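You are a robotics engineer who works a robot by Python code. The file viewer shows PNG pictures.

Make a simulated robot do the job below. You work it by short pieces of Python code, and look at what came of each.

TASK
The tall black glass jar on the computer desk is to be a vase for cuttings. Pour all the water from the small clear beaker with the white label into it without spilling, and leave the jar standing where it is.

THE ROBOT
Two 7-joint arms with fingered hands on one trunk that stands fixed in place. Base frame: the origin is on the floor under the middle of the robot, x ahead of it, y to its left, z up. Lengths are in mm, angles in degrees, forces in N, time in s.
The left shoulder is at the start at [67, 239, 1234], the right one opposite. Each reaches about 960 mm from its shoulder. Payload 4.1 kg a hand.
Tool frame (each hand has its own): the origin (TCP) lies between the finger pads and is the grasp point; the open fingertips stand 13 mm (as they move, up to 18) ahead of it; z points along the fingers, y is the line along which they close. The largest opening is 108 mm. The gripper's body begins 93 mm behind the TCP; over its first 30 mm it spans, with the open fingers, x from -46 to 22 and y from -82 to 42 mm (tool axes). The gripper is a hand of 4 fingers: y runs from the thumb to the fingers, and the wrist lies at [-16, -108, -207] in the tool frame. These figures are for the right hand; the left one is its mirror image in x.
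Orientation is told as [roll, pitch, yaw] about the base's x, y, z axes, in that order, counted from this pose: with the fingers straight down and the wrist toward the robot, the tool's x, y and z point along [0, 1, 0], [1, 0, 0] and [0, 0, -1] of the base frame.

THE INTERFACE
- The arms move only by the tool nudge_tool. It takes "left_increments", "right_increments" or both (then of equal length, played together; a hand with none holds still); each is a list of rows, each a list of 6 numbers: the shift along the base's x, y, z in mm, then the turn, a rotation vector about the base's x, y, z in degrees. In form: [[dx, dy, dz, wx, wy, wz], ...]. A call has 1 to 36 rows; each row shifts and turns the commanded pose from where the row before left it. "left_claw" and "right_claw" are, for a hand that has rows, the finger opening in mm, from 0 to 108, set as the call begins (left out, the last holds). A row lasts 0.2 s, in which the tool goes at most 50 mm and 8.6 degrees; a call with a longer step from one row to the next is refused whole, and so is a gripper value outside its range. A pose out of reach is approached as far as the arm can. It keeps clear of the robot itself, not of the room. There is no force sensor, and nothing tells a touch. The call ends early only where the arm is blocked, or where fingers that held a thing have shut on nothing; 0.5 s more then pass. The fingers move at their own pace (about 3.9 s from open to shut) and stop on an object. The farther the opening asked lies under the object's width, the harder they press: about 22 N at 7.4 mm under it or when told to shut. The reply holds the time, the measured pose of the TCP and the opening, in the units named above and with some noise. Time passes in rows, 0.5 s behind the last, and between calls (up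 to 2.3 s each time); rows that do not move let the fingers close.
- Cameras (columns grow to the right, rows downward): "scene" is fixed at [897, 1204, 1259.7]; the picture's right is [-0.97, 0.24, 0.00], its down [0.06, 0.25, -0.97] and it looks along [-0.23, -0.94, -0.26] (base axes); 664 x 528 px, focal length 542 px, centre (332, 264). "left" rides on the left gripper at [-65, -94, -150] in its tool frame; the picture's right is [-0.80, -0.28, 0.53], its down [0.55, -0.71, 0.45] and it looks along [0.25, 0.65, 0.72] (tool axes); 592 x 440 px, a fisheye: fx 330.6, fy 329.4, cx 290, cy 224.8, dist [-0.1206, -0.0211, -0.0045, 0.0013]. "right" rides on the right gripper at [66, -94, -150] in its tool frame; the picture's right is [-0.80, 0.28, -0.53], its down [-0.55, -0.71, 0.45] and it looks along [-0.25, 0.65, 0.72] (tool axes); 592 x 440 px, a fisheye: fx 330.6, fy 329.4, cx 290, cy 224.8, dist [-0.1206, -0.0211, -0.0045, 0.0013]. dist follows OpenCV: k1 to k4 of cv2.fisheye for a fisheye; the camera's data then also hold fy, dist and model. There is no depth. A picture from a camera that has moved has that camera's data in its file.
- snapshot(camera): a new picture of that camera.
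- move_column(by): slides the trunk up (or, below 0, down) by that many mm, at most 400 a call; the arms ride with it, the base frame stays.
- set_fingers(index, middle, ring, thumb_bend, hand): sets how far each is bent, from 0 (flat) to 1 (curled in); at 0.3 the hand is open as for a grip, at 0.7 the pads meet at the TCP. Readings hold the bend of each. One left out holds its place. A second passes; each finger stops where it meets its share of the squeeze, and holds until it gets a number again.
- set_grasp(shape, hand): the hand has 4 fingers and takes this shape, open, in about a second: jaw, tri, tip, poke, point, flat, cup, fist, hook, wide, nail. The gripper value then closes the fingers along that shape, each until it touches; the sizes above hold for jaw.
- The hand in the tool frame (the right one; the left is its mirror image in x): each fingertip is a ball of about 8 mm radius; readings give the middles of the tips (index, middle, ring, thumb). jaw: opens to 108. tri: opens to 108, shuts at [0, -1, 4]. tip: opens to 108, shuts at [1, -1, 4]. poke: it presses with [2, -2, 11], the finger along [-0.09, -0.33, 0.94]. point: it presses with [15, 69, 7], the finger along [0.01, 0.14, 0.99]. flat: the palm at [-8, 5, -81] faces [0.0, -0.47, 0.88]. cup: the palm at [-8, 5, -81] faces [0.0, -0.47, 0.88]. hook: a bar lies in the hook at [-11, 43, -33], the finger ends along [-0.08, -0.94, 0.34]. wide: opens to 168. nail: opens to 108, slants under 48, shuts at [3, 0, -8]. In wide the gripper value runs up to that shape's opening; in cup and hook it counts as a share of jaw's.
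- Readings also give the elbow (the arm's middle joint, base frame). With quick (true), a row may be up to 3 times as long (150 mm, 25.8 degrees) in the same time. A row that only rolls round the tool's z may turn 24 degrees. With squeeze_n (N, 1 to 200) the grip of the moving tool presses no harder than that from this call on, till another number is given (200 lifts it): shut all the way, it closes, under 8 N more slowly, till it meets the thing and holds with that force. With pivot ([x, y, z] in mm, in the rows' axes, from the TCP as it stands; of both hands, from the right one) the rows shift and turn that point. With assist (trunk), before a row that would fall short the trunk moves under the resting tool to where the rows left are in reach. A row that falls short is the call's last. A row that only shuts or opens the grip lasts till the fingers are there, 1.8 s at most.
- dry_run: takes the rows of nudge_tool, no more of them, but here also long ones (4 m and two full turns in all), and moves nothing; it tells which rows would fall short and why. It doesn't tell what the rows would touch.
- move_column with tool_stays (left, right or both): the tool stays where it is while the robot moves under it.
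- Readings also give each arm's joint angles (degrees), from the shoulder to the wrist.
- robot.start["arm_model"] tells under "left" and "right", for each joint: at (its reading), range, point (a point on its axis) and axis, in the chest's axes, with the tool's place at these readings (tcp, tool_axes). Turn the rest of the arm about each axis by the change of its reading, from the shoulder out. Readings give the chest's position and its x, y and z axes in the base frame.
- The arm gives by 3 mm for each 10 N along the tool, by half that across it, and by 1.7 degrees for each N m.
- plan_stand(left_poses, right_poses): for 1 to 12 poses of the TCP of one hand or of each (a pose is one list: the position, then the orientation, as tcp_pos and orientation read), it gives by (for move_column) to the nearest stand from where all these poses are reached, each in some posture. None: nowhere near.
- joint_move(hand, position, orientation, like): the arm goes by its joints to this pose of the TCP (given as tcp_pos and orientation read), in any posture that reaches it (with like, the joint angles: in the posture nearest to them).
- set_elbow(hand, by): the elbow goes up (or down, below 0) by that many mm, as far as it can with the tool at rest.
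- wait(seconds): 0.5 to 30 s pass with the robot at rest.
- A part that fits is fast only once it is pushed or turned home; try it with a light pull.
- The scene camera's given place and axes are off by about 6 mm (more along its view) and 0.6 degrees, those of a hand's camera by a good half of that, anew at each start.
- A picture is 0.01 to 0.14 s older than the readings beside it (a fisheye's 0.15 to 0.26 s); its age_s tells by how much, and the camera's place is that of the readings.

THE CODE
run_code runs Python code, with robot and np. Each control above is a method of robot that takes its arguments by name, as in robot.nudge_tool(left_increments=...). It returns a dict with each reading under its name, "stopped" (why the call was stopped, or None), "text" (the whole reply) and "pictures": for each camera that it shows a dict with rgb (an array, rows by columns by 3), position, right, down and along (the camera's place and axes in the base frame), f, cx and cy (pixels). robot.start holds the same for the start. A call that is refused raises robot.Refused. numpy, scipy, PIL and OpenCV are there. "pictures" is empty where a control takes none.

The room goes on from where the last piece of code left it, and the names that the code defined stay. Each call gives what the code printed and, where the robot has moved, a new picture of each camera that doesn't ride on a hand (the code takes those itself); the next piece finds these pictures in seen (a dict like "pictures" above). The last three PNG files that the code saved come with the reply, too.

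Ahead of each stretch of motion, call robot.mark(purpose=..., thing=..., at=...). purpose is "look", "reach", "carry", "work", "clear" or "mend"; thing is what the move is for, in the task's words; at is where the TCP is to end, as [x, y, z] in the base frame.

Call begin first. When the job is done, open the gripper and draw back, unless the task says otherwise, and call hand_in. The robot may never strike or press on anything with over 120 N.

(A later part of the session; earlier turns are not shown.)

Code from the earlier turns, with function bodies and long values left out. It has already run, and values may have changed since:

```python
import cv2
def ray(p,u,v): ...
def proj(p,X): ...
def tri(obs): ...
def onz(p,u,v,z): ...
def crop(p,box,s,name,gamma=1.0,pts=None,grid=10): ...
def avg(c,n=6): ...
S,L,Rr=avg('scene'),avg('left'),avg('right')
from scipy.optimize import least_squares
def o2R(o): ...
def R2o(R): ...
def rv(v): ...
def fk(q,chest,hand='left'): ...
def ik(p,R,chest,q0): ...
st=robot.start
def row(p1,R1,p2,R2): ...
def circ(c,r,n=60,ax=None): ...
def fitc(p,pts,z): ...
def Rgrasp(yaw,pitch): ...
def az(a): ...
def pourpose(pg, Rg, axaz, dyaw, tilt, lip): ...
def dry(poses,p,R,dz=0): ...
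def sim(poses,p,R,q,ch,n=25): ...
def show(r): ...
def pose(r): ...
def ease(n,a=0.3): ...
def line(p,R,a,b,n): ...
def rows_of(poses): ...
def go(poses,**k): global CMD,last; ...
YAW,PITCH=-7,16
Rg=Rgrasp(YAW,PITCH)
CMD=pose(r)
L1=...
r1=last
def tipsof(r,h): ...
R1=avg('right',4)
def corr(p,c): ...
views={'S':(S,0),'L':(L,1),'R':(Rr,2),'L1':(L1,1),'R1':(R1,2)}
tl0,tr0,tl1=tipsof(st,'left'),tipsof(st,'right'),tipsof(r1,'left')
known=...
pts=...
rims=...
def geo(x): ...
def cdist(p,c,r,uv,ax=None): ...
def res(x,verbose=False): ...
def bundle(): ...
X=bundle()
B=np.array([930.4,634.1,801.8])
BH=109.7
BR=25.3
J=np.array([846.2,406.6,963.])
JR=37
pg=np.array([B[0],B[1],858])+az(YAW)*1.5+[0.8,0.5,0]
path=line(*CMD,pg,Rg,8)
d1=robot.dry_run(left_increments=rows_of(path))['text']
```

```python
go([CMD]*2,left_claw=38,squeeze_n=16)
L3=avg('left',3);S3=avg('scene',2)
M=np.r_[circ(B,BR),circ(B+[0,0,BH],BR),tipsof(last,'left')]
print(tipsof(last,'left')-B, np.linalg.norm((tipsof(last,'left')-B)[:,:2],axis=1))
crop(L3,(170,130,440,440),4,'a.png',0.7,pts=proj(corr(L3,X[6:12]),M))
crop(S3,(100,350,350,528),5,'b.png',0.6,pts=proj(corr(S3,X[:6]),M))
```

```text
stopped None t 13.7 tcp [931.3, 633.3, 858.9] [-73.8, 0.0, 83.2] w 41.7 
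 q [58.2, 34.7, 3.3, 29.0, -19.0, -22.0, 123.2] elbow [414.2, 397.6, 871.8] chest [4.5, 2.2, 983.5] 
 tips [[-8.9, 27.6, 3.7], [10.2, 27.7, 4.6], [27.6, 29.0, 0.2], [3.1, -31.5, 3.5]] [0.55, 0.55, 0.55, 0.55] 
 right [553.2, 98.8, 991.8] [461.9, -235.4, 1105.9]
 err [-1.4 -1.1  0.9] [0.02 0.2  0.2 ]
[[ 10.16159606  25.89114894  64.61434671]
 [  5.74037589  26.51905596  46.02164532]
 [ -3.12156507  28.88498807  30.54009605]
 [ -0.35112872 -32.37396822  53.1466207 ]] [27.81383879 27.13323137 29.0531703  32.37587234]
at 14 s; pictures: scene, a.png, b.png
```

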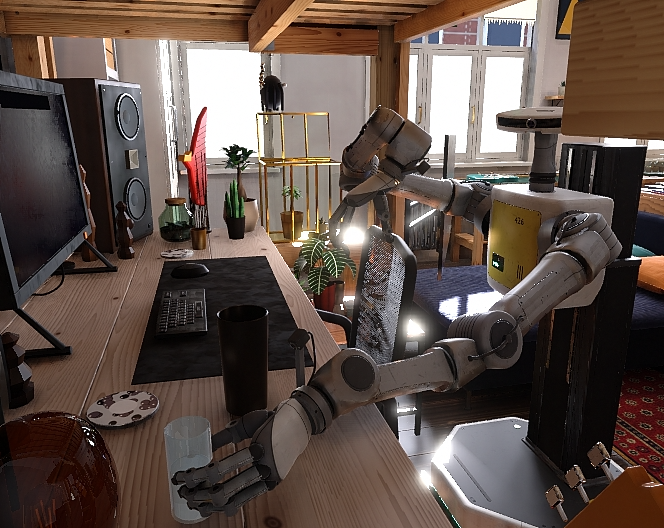

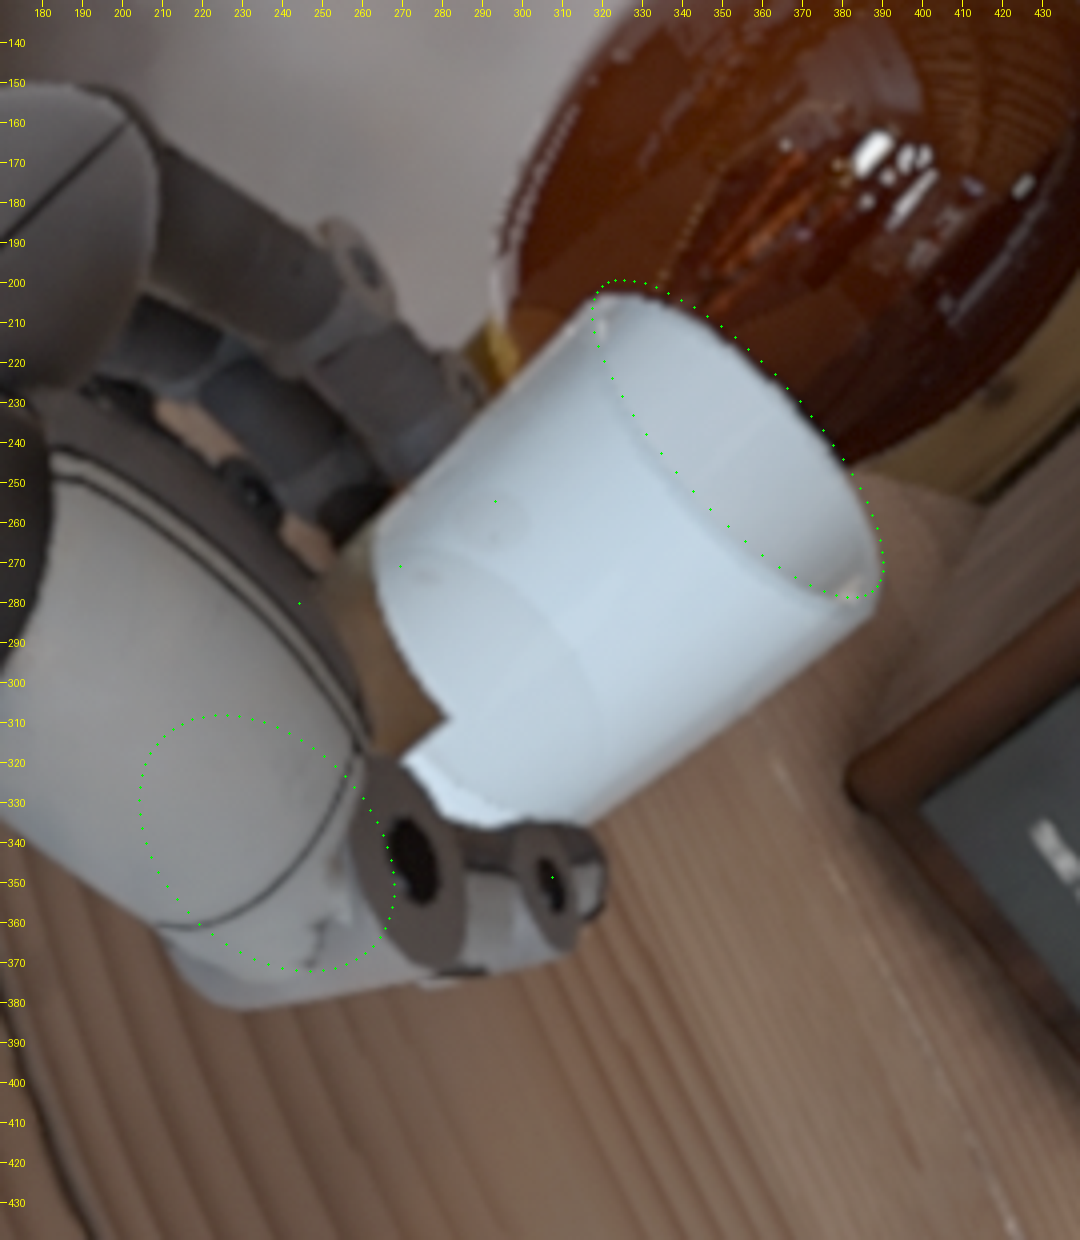

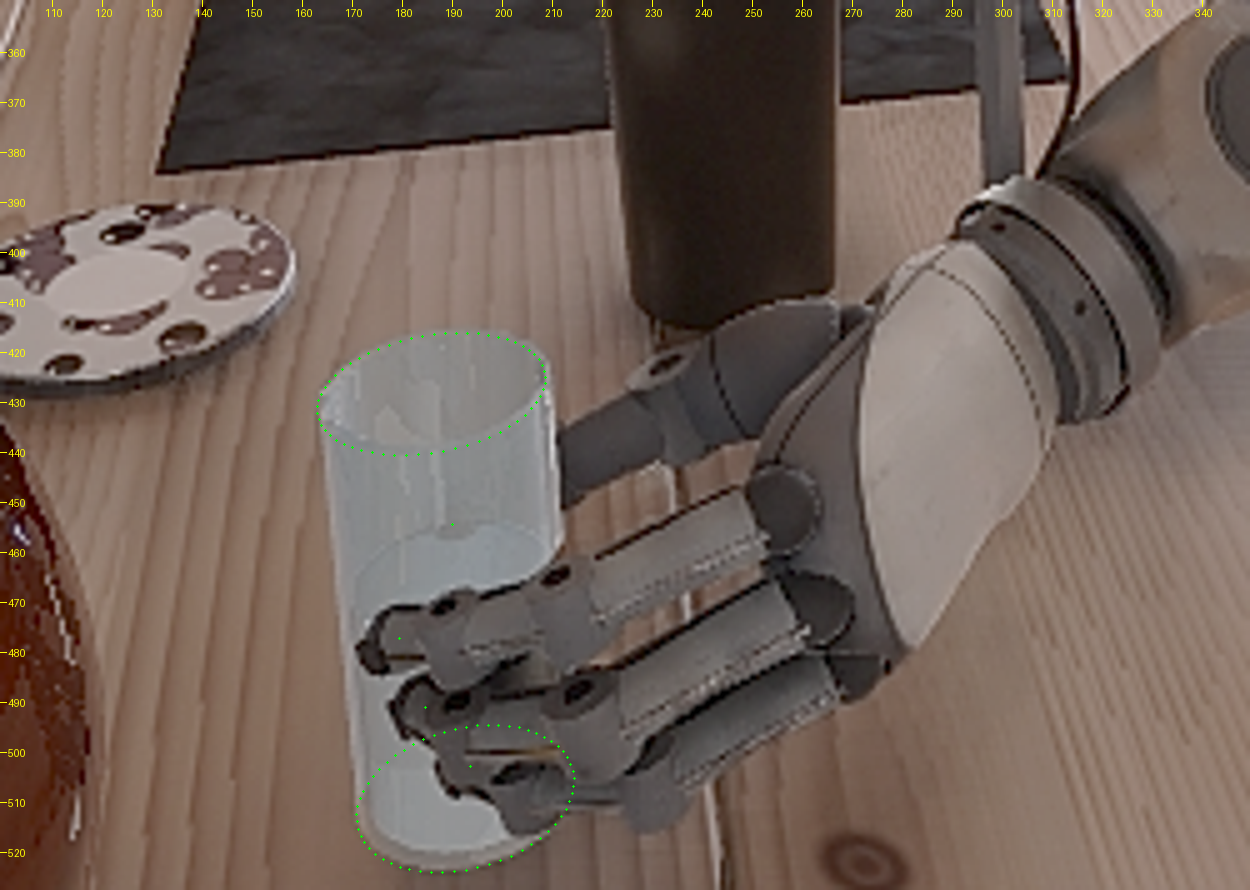

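```python
GR=(CMD[0].copy(),CMD[1].copy());Gm=pose(last)
up=GR[0]+[-6,-3,35]
robot.mark(purpose='carry',thing='small clear beaker with the white label',at=up.round().tolist())
go([CMD]+line(*CMD,up,Rg,5),left_claw=30,squeeze_n=16)
Bh=B+[-0.3,-2,0]
def beaker(r):
    p,R=pose(r);Q=R@Gm[1].T;return p+Q@(Bh-Gm[0]),Q[:,2]
def bmodel(r):
    b,a=beaker(r);return np.r_[circ(b,BR,60,a),circ(b+a*BH,BR,60,a),tipsof(r,'left'),circ(J,JR)]
L4=avg('left',3);S4=avg('scene',2);r4=last
M=bmodel(last)
crop(L4,(170,130,440,440),4,'a.png',0.7,pts=proj(corr(L4,X[6:12]),M))
crop(S4,(100,350,350,528),5,'b.png',0.6,pts=proj(corr(S4,X[:6]),M))
```

```text
stopped None t 16.2 tcp [925.3, 629.9, 893.8] [-73.8, 0.0, 83.1] w 41.7 
 q [57.0, 35.5, 3.8, 38.3, -12.4, -29.7, 116.3] elbow [407.7, 404.3, 866.4] chest [6.1, 0.6, 983.7] 
 tips [[-8.9, 27.6, 3.7], [10.2, 27.7, 4.6], [27.1, 28.8, 0.5], [3.1, -31.5, 3.5]] [0.55, 0.55, 0.55, 0.55] 
 right [553.3, 98.8, 991.7] [461.9, -235.4, 1105.9]
 err [-1.4 -1.5  0.8] [0.02 0.2  0.1 ]
at 16 s; pictures: scene, a.png, b.png
```

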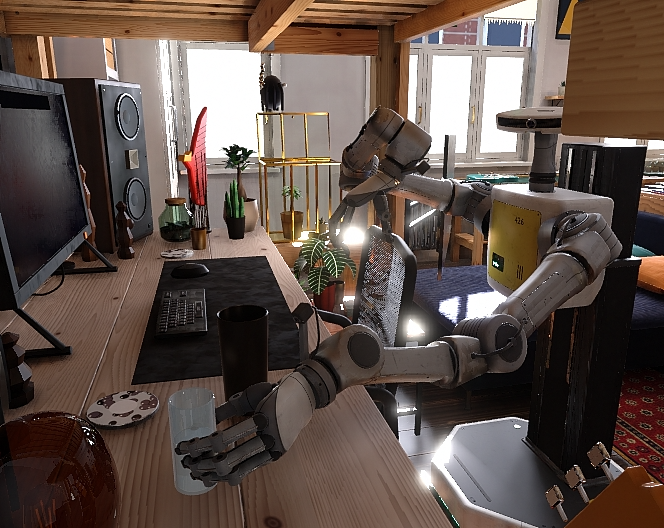

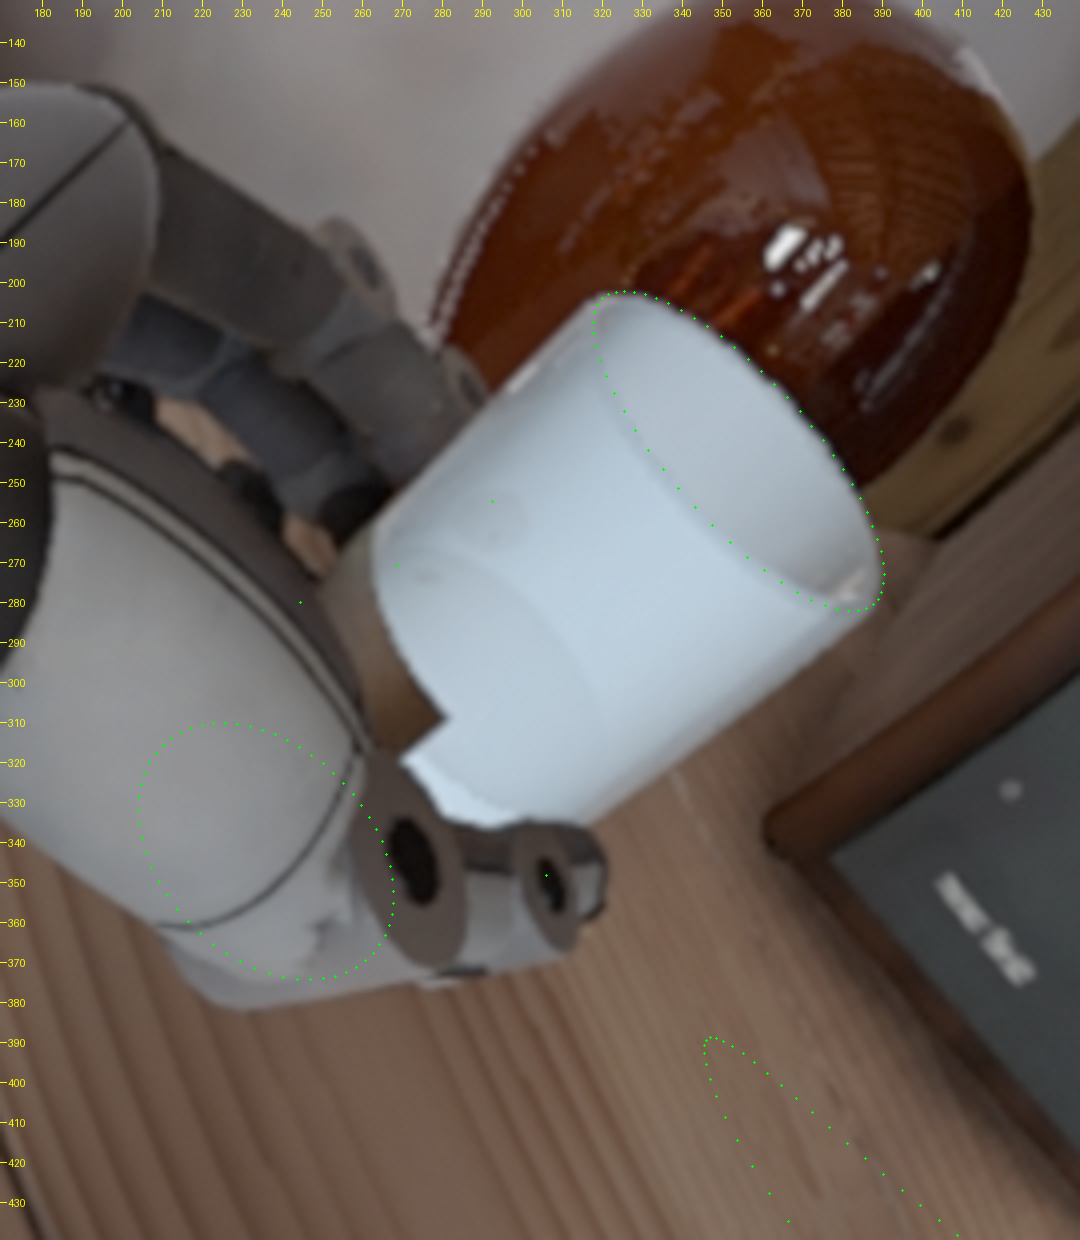

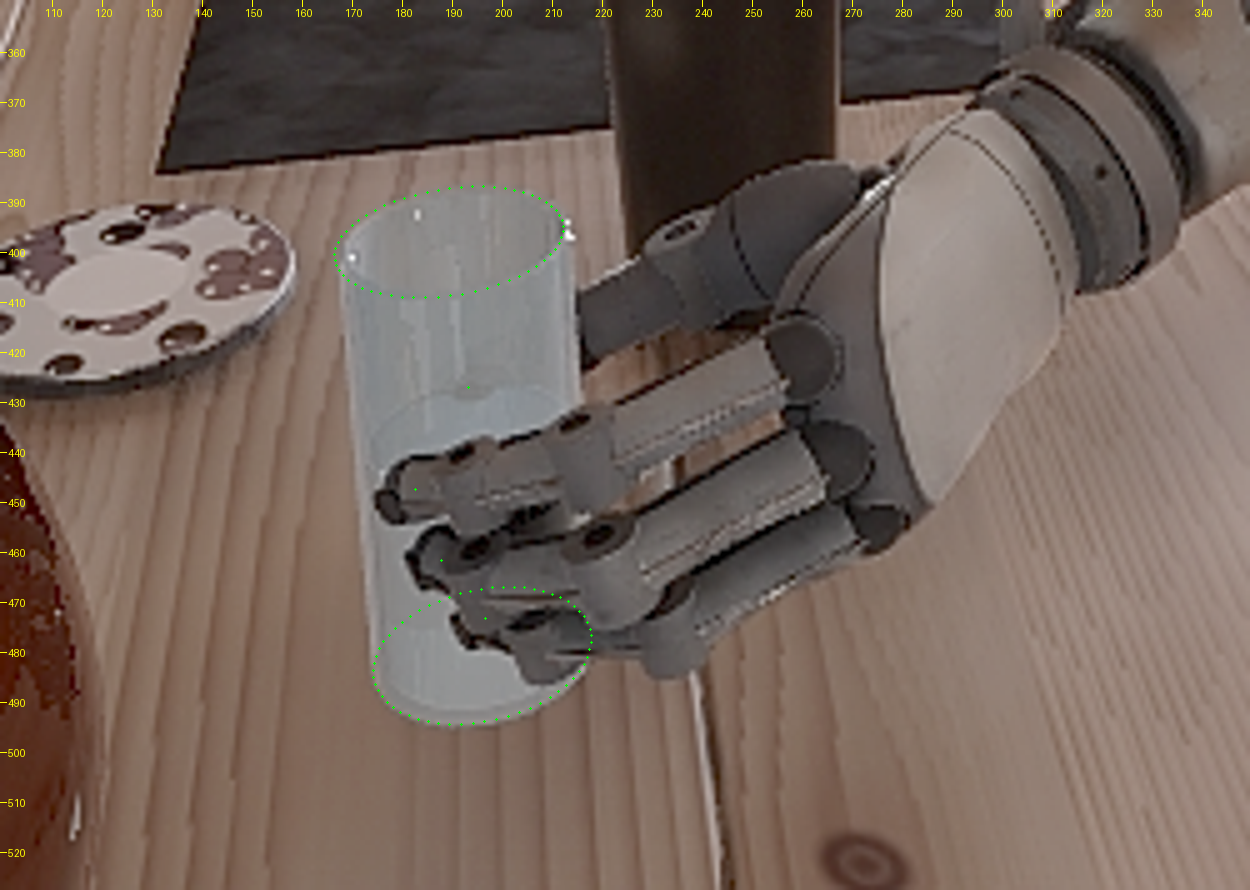

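```python
AXG=YAW+22; DY=-3; AXP=AXG+DY; D=az(AXP-90)
lip0=Bh+[0,0,BH]+BR*az(AXG-90)
def held(lip,tilt,dy):
    Q=rv([0,0,dy])@rv(az(AXG)*tilt)
    return np.array(lip)+Q@(Gm[0]-lip0)+(GR[0]-Gm[0]),Q@GR[1]
OFF=np.zeros(3)
def lipat(t):
    return J+OFF+D*np.interp(t,[45,62,90,115],[-20,-14,-10,-8])+[0,0,np.interp(t,[45,55,65,80,90,115],[37,31,24,18,16,16])]
def pp(t): return held(lipat(t),t,DY)
hand=[((3,-31.5,3.5),10),((5,-42,-15),13),((8,-52,-45),17),((10,-50,-85),32),((-65,-94,-150),35),((10,-40,-125),50),((27,29,0),10),((-9,28,4),10)]
def jd(Xs):
    Xs=np.atleast_2d(Xs);a=np.linalg.norm(Xs[:,:2]-J[:2],axis=1)-38;b=Xs[:,2]-J[2]
    return np.where((a<0)&(b<0),np.maximum(a,b),np.hypot(np.maximum(a,0),np.maximum(b,0)))
def clear(p,R):
    p=p-(GR[0]-Gm[0]);Q=R@GR[1].T
    bk=np.concatenate([circ(Bh+[0,0,h],BR,36) for h in np.linspace(0,BH,30)])
    return round(float(jd((bk-Gm[0])@Q.T+p).min())),round(float(min(jd(p+R@np.array(c))[0]-r for c,r in hand)))
def bez(c,s):
    c=[np.array(a,float) for a in c]
    while len(c)>1:c=[a+(b-a)*s for a,b in zip(c,c[1:])]
    return c[0]
ss=lambda s:(lambda t:t*t*(3-2*t))(np.clip(s,0,1))
la=lip0+(CMD[0]-GR[0]);lb=lipat(48)
carry=[held(bez([la,la+[-15,-15,60],lb-D*70+[20,0,15],lb],s),48*np.clip((s-.3)/.7,0,1)**1.5,DY*s) for s in ease(22,0.4)]
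for p,R in carry[::2]+carry[-1:]:print(p.round(),clear(p,R),end=' | ')
print();print([(t,clear(*pp(t))) for t in range(48,121,6)])
print(np.abs(rows_of(carry)).max(0))
print(robot.dry_run(left_increments=rows_of(carry+[pp(t) for t in range(55,126,10)]))['text'])
```

```text
[926. 631. 894.] (172, 89) | [924. 629. 902.] (169, 90) | [918. 621. 914.] (160, 92) | [908. 607. 928.] (144, 93) | [894. 588. 940.] (121, 79) | [878. 568. 951.] (96, 62) | [862. 547. 960.] (72, 47) | [849. 525. 967.] (48, 34) | [839. 506. 974.] (30, 22) | [835. 491. 979.] (19, 14) | [833. 483. 981.] (14, 11) | [833. 482. 982.] (14, 10) | 
[(48, (14, 10)), (54, (13, 12)), (60, (12, 13)), (66, (12, 15)), (72, (12, 17)), (78, (13, 18)), (84, (14, 19)), (90, (16, 20)), (96, (16, 22)), (102, (16, 24)), (108, (16, 27)), (114, (16, 29)), (120, (16, 32))]
[ 8.08873743 10.91290105  6.98205512  4.8960956   1.1062031   0.19203224]
every row is in reach
left fingertips at the last pose, as now bent (base frame): [[861.0, 426.0, 1045.0], [853.0, 439.0, 1057.0], [843.0, 448.0, 1069.0], [827.0, 460.0, 1008.0]]
at 16 s; pictures: scene
```

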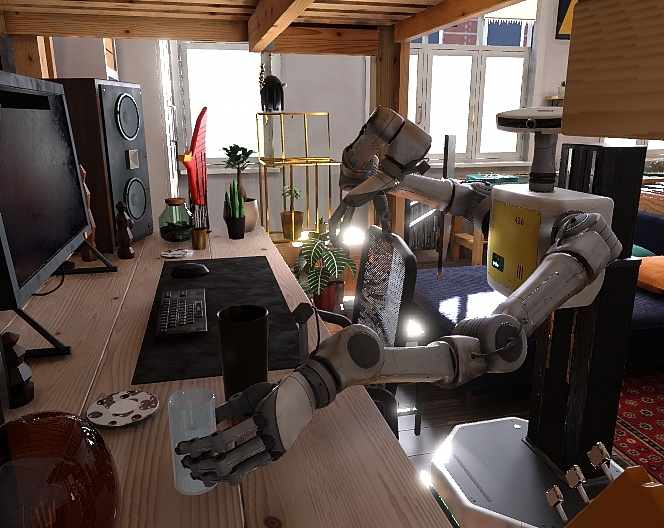

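```python
def lipat(t):
    return J+OFF+D*np.interp(t,[48,62,90,115],[-22,-14,-10,-8])+[0,0,np.interp(t,[48,55,65,80,90,115],[41,34,26,19,17,16])]
lb=lipat(48)
carry=[held(bez([la,la+[-15,-15,60],lb-D*70+[20,0,15],lb],s),48*np.clip((s-.3)/.7,0,1)**1.5,DY*s) for s in ease(20,0.4)]
robot.mark(purpose='carry',thing='small clear beaker to the tall black glass jar',at=carry[-1][0].round().tolist())
go(carry)
def look(n=3):
    global Ln,Sn,Rn
    Ln=avg('left',n);Sn=avg('scene',n);Rn=avg('right',n)
    M=bmodel(last)
    crop(Ln,(230,150,560,440),4,'a.png',0.6,pts=proj(corr(Ln,X[6:12]),M))
    crop(Sn,(170,220,370,430),5,'b.png',0.6,pts=proj(corr(Sn,X[:6]),M))
    crop(Rn,(50,0,250,110),5,'c.png',0.6,pts=proj(corr(Rn,X[12:18]),M))
    b,a=beaker(last);c=circ(b+a*BH,BR,360,a);print('lip-J',(c[c[:,2].argmin()]-J).round(1),'tilt',np.degrees(np.arccos(a[2])).round(1))
look()
```

```text
stopped None t 21.4 tcp [831.5, 484.3, 987.5] [-51.2, -43.8, 71.0] w 42.1 
 q [42.8, 41.6, -13.2, 86.4, -23.4, -57.6, 93.1] elbow [347.2, 453.7, 809.9] chest [5.4, 2.7, 985.0] 
 tips [[-8.9, 27.6, 3.7], [10.2, 27.7, 4.6], [27.1, 28.8, 0.5], [3.1, -31.5, 3.5]] [0.55, 0.55, 0.55, 0.55] 
 right [553.3, 98.8, 991.8] [461.9, -235.4, 1105.9]
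 err [-1.2 -0.6  0.2] [0.28 0.06 0.27]
lip-J [-4.3 22.  40.1] tilt 48.2
at 21 s; pictures: scene, a.png, b.png, c.png
```

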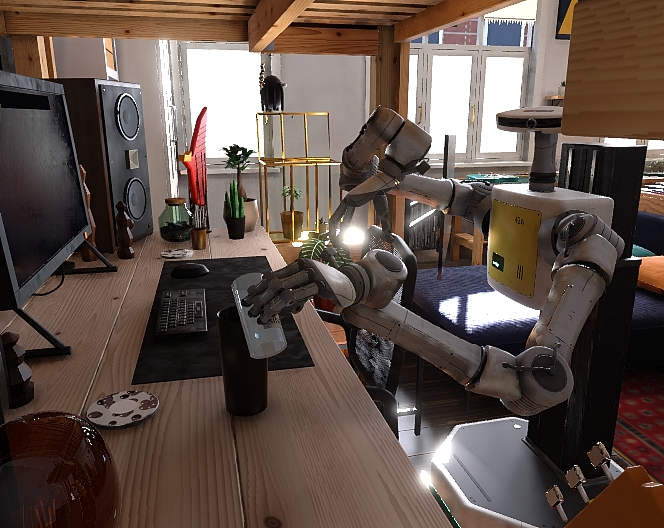

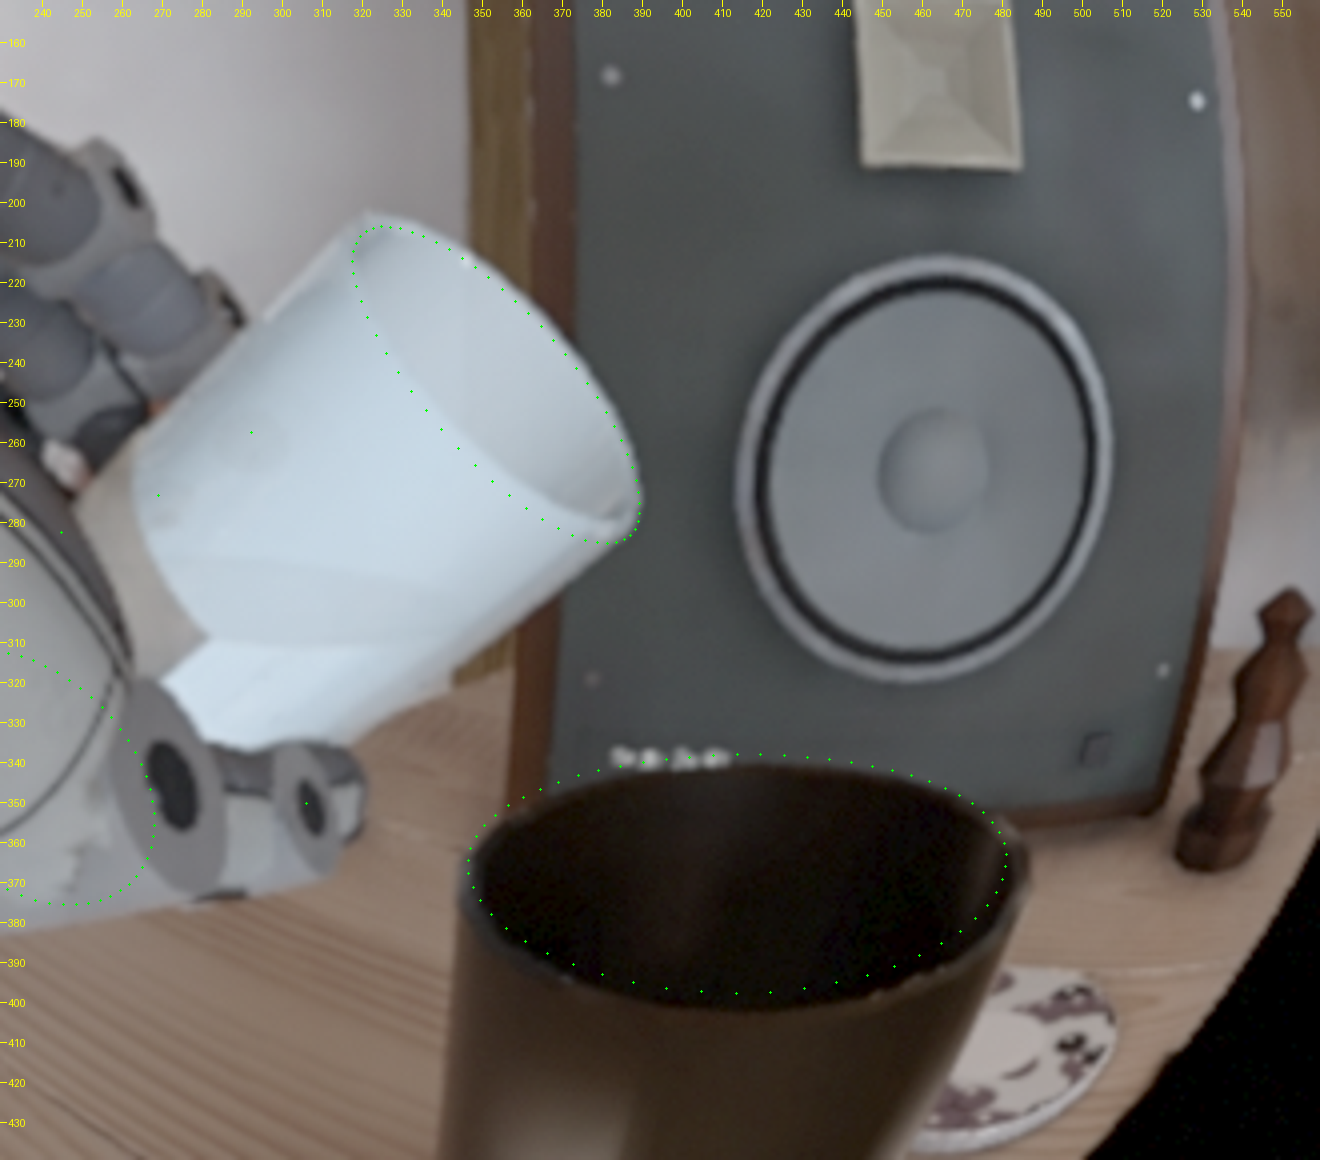

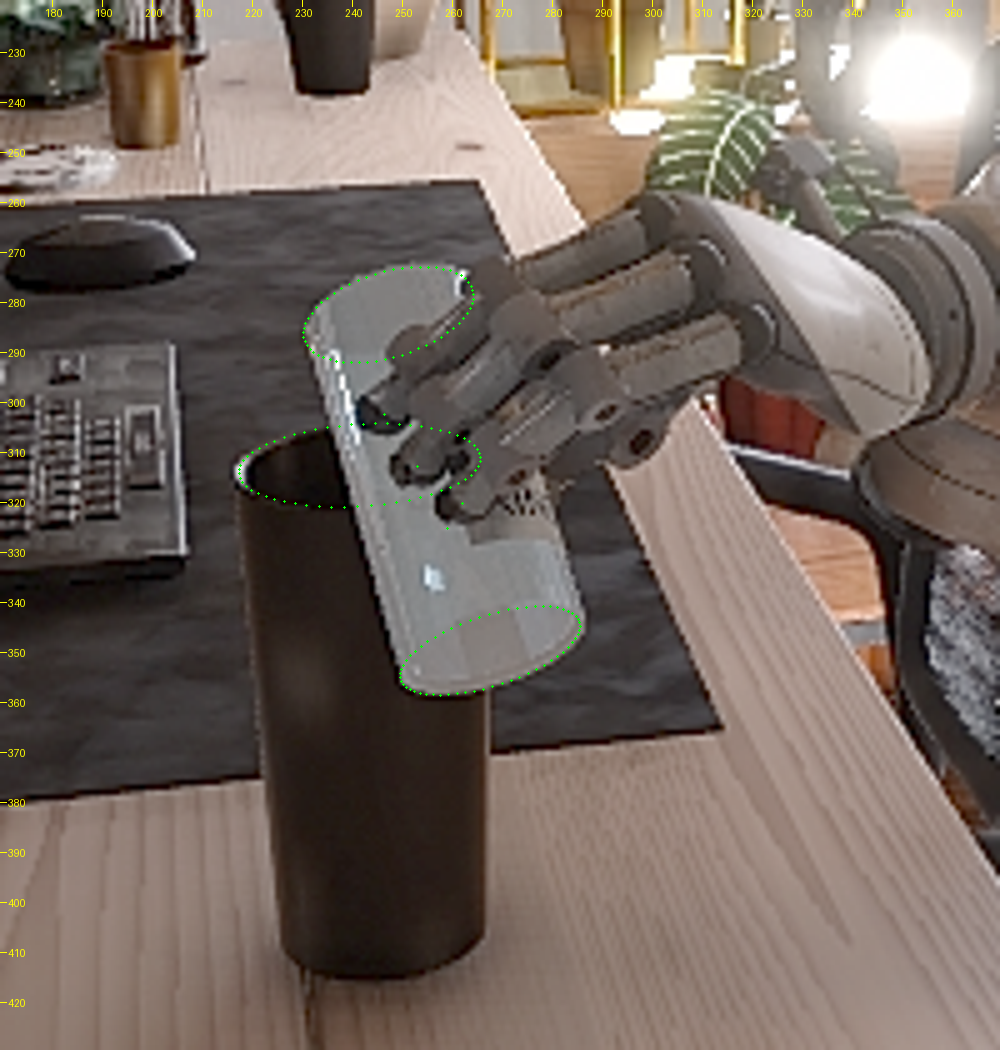

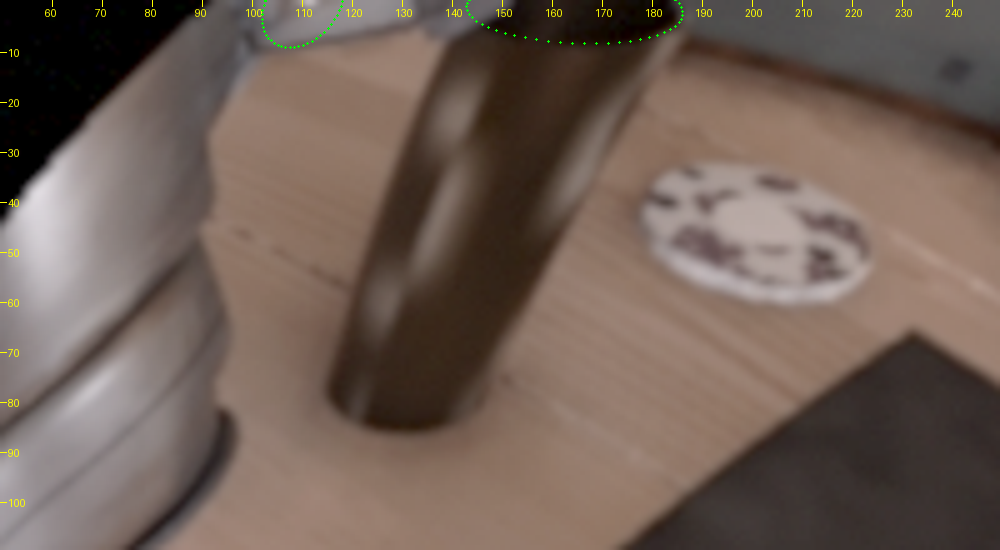

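```python
OFF=np.array([-1,-1,-2.])
ts=48+np.cumsum([2,3.5,3.5,3,2]+[1.1]*18+[1.2,1.3,1.4,1.5,1.7,2]+[2.5,3.2,3.8,4,3.6,2.6,1.4])
print(len(ts),ts.round(1))
path=[pp(t) for t in ts]
d1=robot.dry_run(left_increments=rows_of(path))['text'];print(d1)
if d1.startswith('every'):
    robot.mark(purpose='work',thing='pour the water from the beaker into the tall black glass jar',at=path[-1][0].round().tolist())
    go(path)
    look(1)
    crop(Ln,(180,130,592,440),3,'c.png',0.8)
```

```text
36 [ 50.   53.5  57.   60.   62.   63.1  64.2  65.3  66.4  67.5  68.6  69.7
  70.8  71.9  73.   74.1  75.2  76.3  77.4  78.5  79.6  80.7  81.8  83.
  84.3  85.7  87.2  88.9  90.9  93.4  96.6 100.4 104.4 108.  110.6 112. ]
every row is in reach
left fingertips at the last pose, as now bent (base frame): [[857.0, 440.0, 1040.0], [848.0, 455.0, 1048.0], [838.0, 466.0, 1057.0], [825.0, 465.0, 995.0]]
stopped None t 29.1 tcp [836.1, 451.4, 1018.7] [63.6, -59.2, -31.1] w 41.0 
 q [47.2, 56.3, -34.9, 84.5, -37.8, -45.1, 66.0] elbow [331.2, 512.4, 874.9] chest [5.2, 2.7, 984.7] 
 tips [[-9.0, 26.1, 4.3], [10.2, 27.7, 4.6], [27.1, 28.8, 0.5], [3.1, -31.5, 3.5]] [0.56, 0.55, 0.56, 0.55] 
 right [553.2, 98.7, 991.8] [461.9, -235.4, 1105.9]
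 err [-2.1 -1.8 -1.5] [ 0.23 -0.05  0.11]
lip-J [-3.3  6.5 11.7] tilt 112.1
at 29 s; pictures: scene, a.png, b.png, c.png
```

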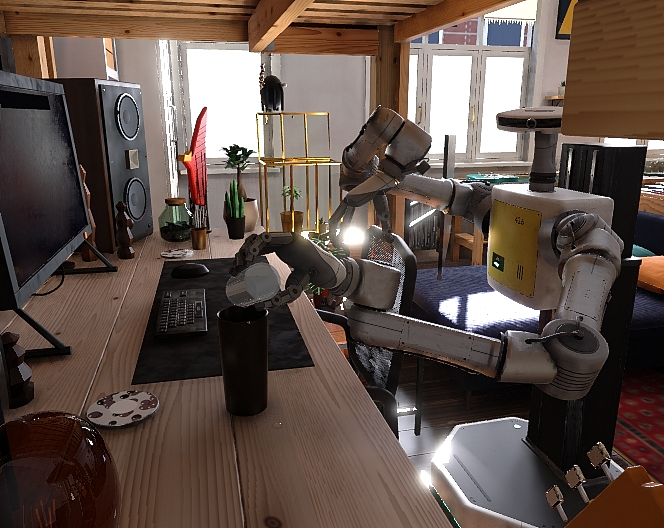

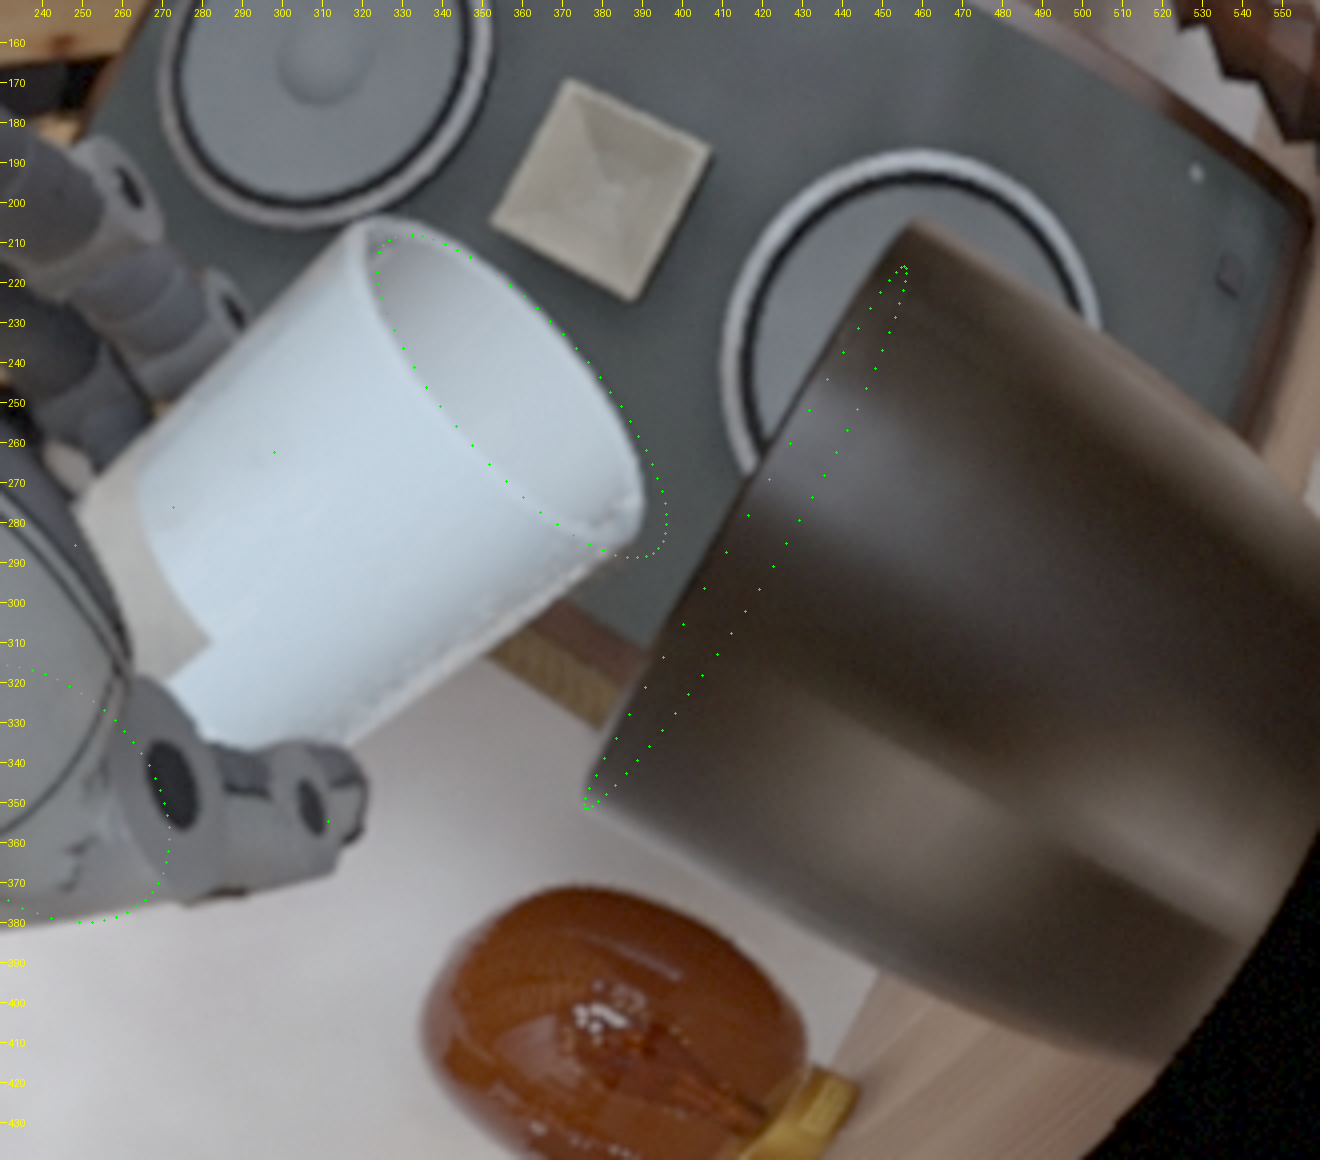

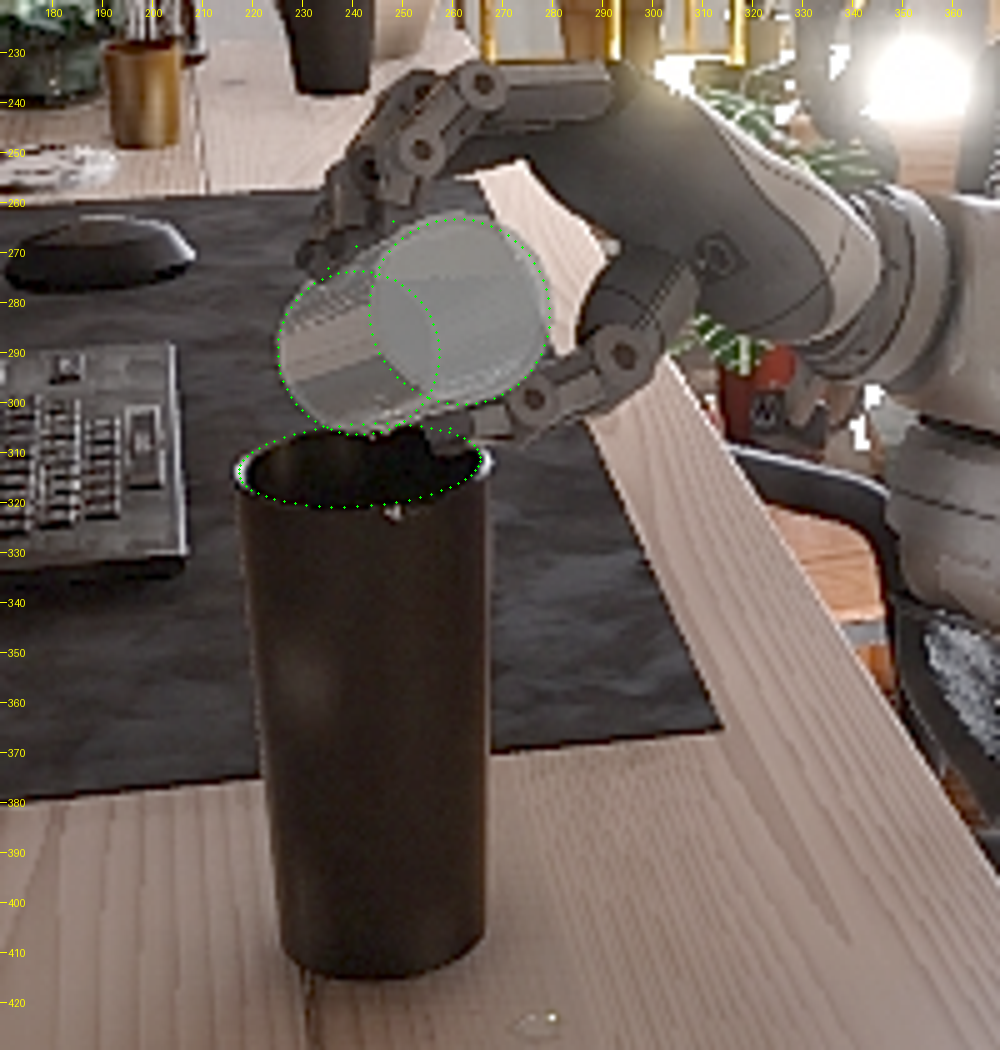

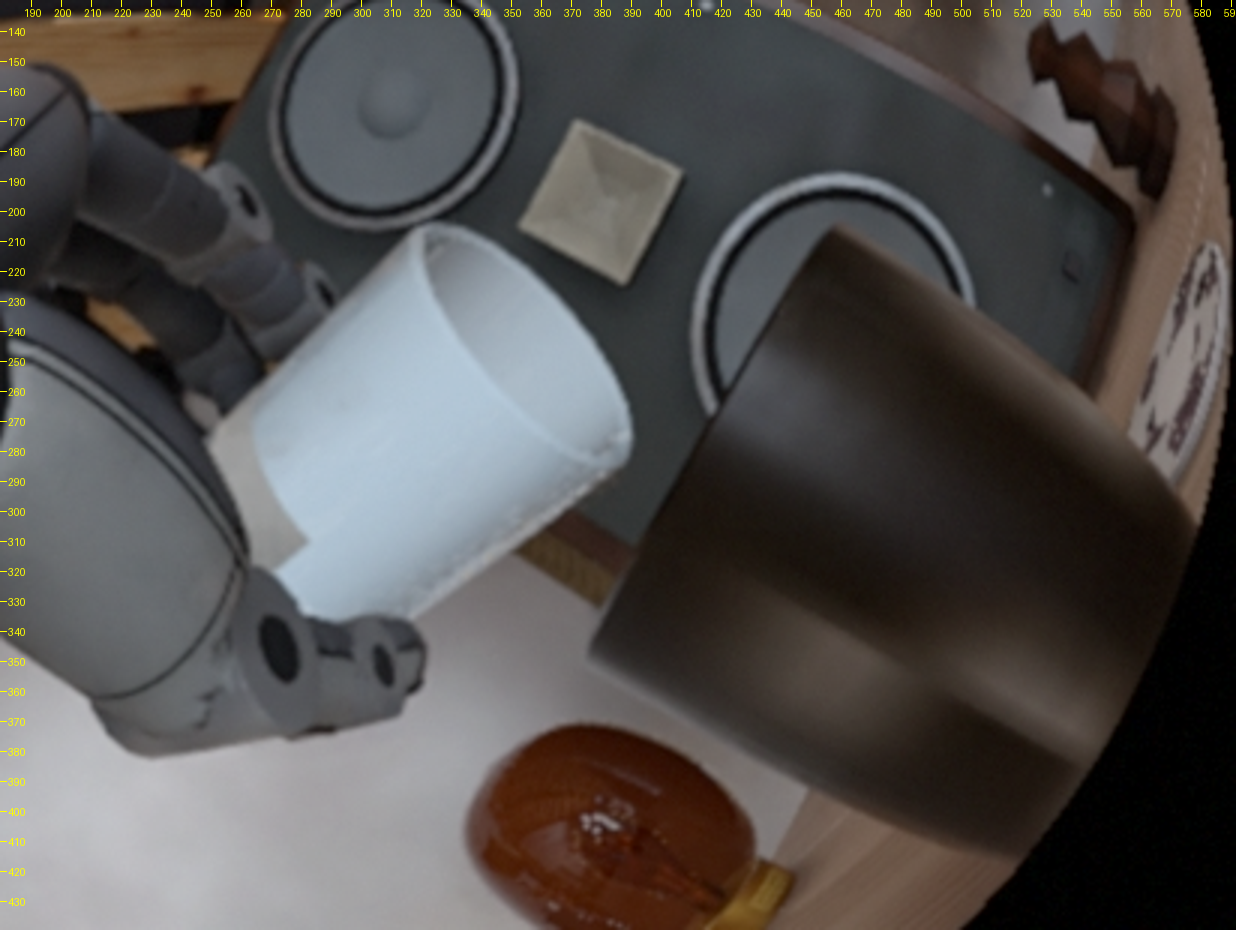

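```python
last=robot.wait(seconds=1.5);show(last)
Sn=avg('scene',5);Rn=avg('right',4);Ln=avg('left',3)
crop(Sn,(170,280,370,528),5,'a.png',0.7)
d=np.abs(cv2.GaussianBlur(Sn['rgb'].astype(float),(0,0),.7)*S['rgb'][440:520,290:380].mean()/Sn['rgb'][440:520,290:380].mean()-cv2.GaussianBlur(S['rgb'].astype(float),(0,0),.7))
crop({'rgb':np.clip(d*10,0,255).astype(np.uint8)},(60,240,460,528),3,'b.png',1,grid=20)
crop(Ln,(260,180,470,380),5,'c.png',1.2)
Sc=corr(Sn,X[:6]);print(onz(Sc,271.5,424.5,802),onz(Sc,281.5,424,802))
```

```text
stopped None t 30.9 tcp [836.0, 451.6, 1018.7] [63.6, -59.2, -31.1] w 40.9 
 q [47.2, 56.3, -34.9, 84.5, -37.7, -45.1, 66.1] elbow [331.2, 512.4, 874.9] chest [5.2, 2.8, 984.7] 
 tips [[-9.0, 26.1, 4.3], [10.2, 27.7, 4.6], [27.1, 28.8, 0.5], [3.1, -31.5, 3.5]] [0.56, 0.55, 0.56, 0.55] 
 right [553.2, 98.8, 991.8] [461.9, -235.4, 1105.9]
[813.92804284 473.5084324  802.        ] [798.895547   475.84399927 802.        ]
at 31 s; pictures: scene, a.png, b.png, c.png
```

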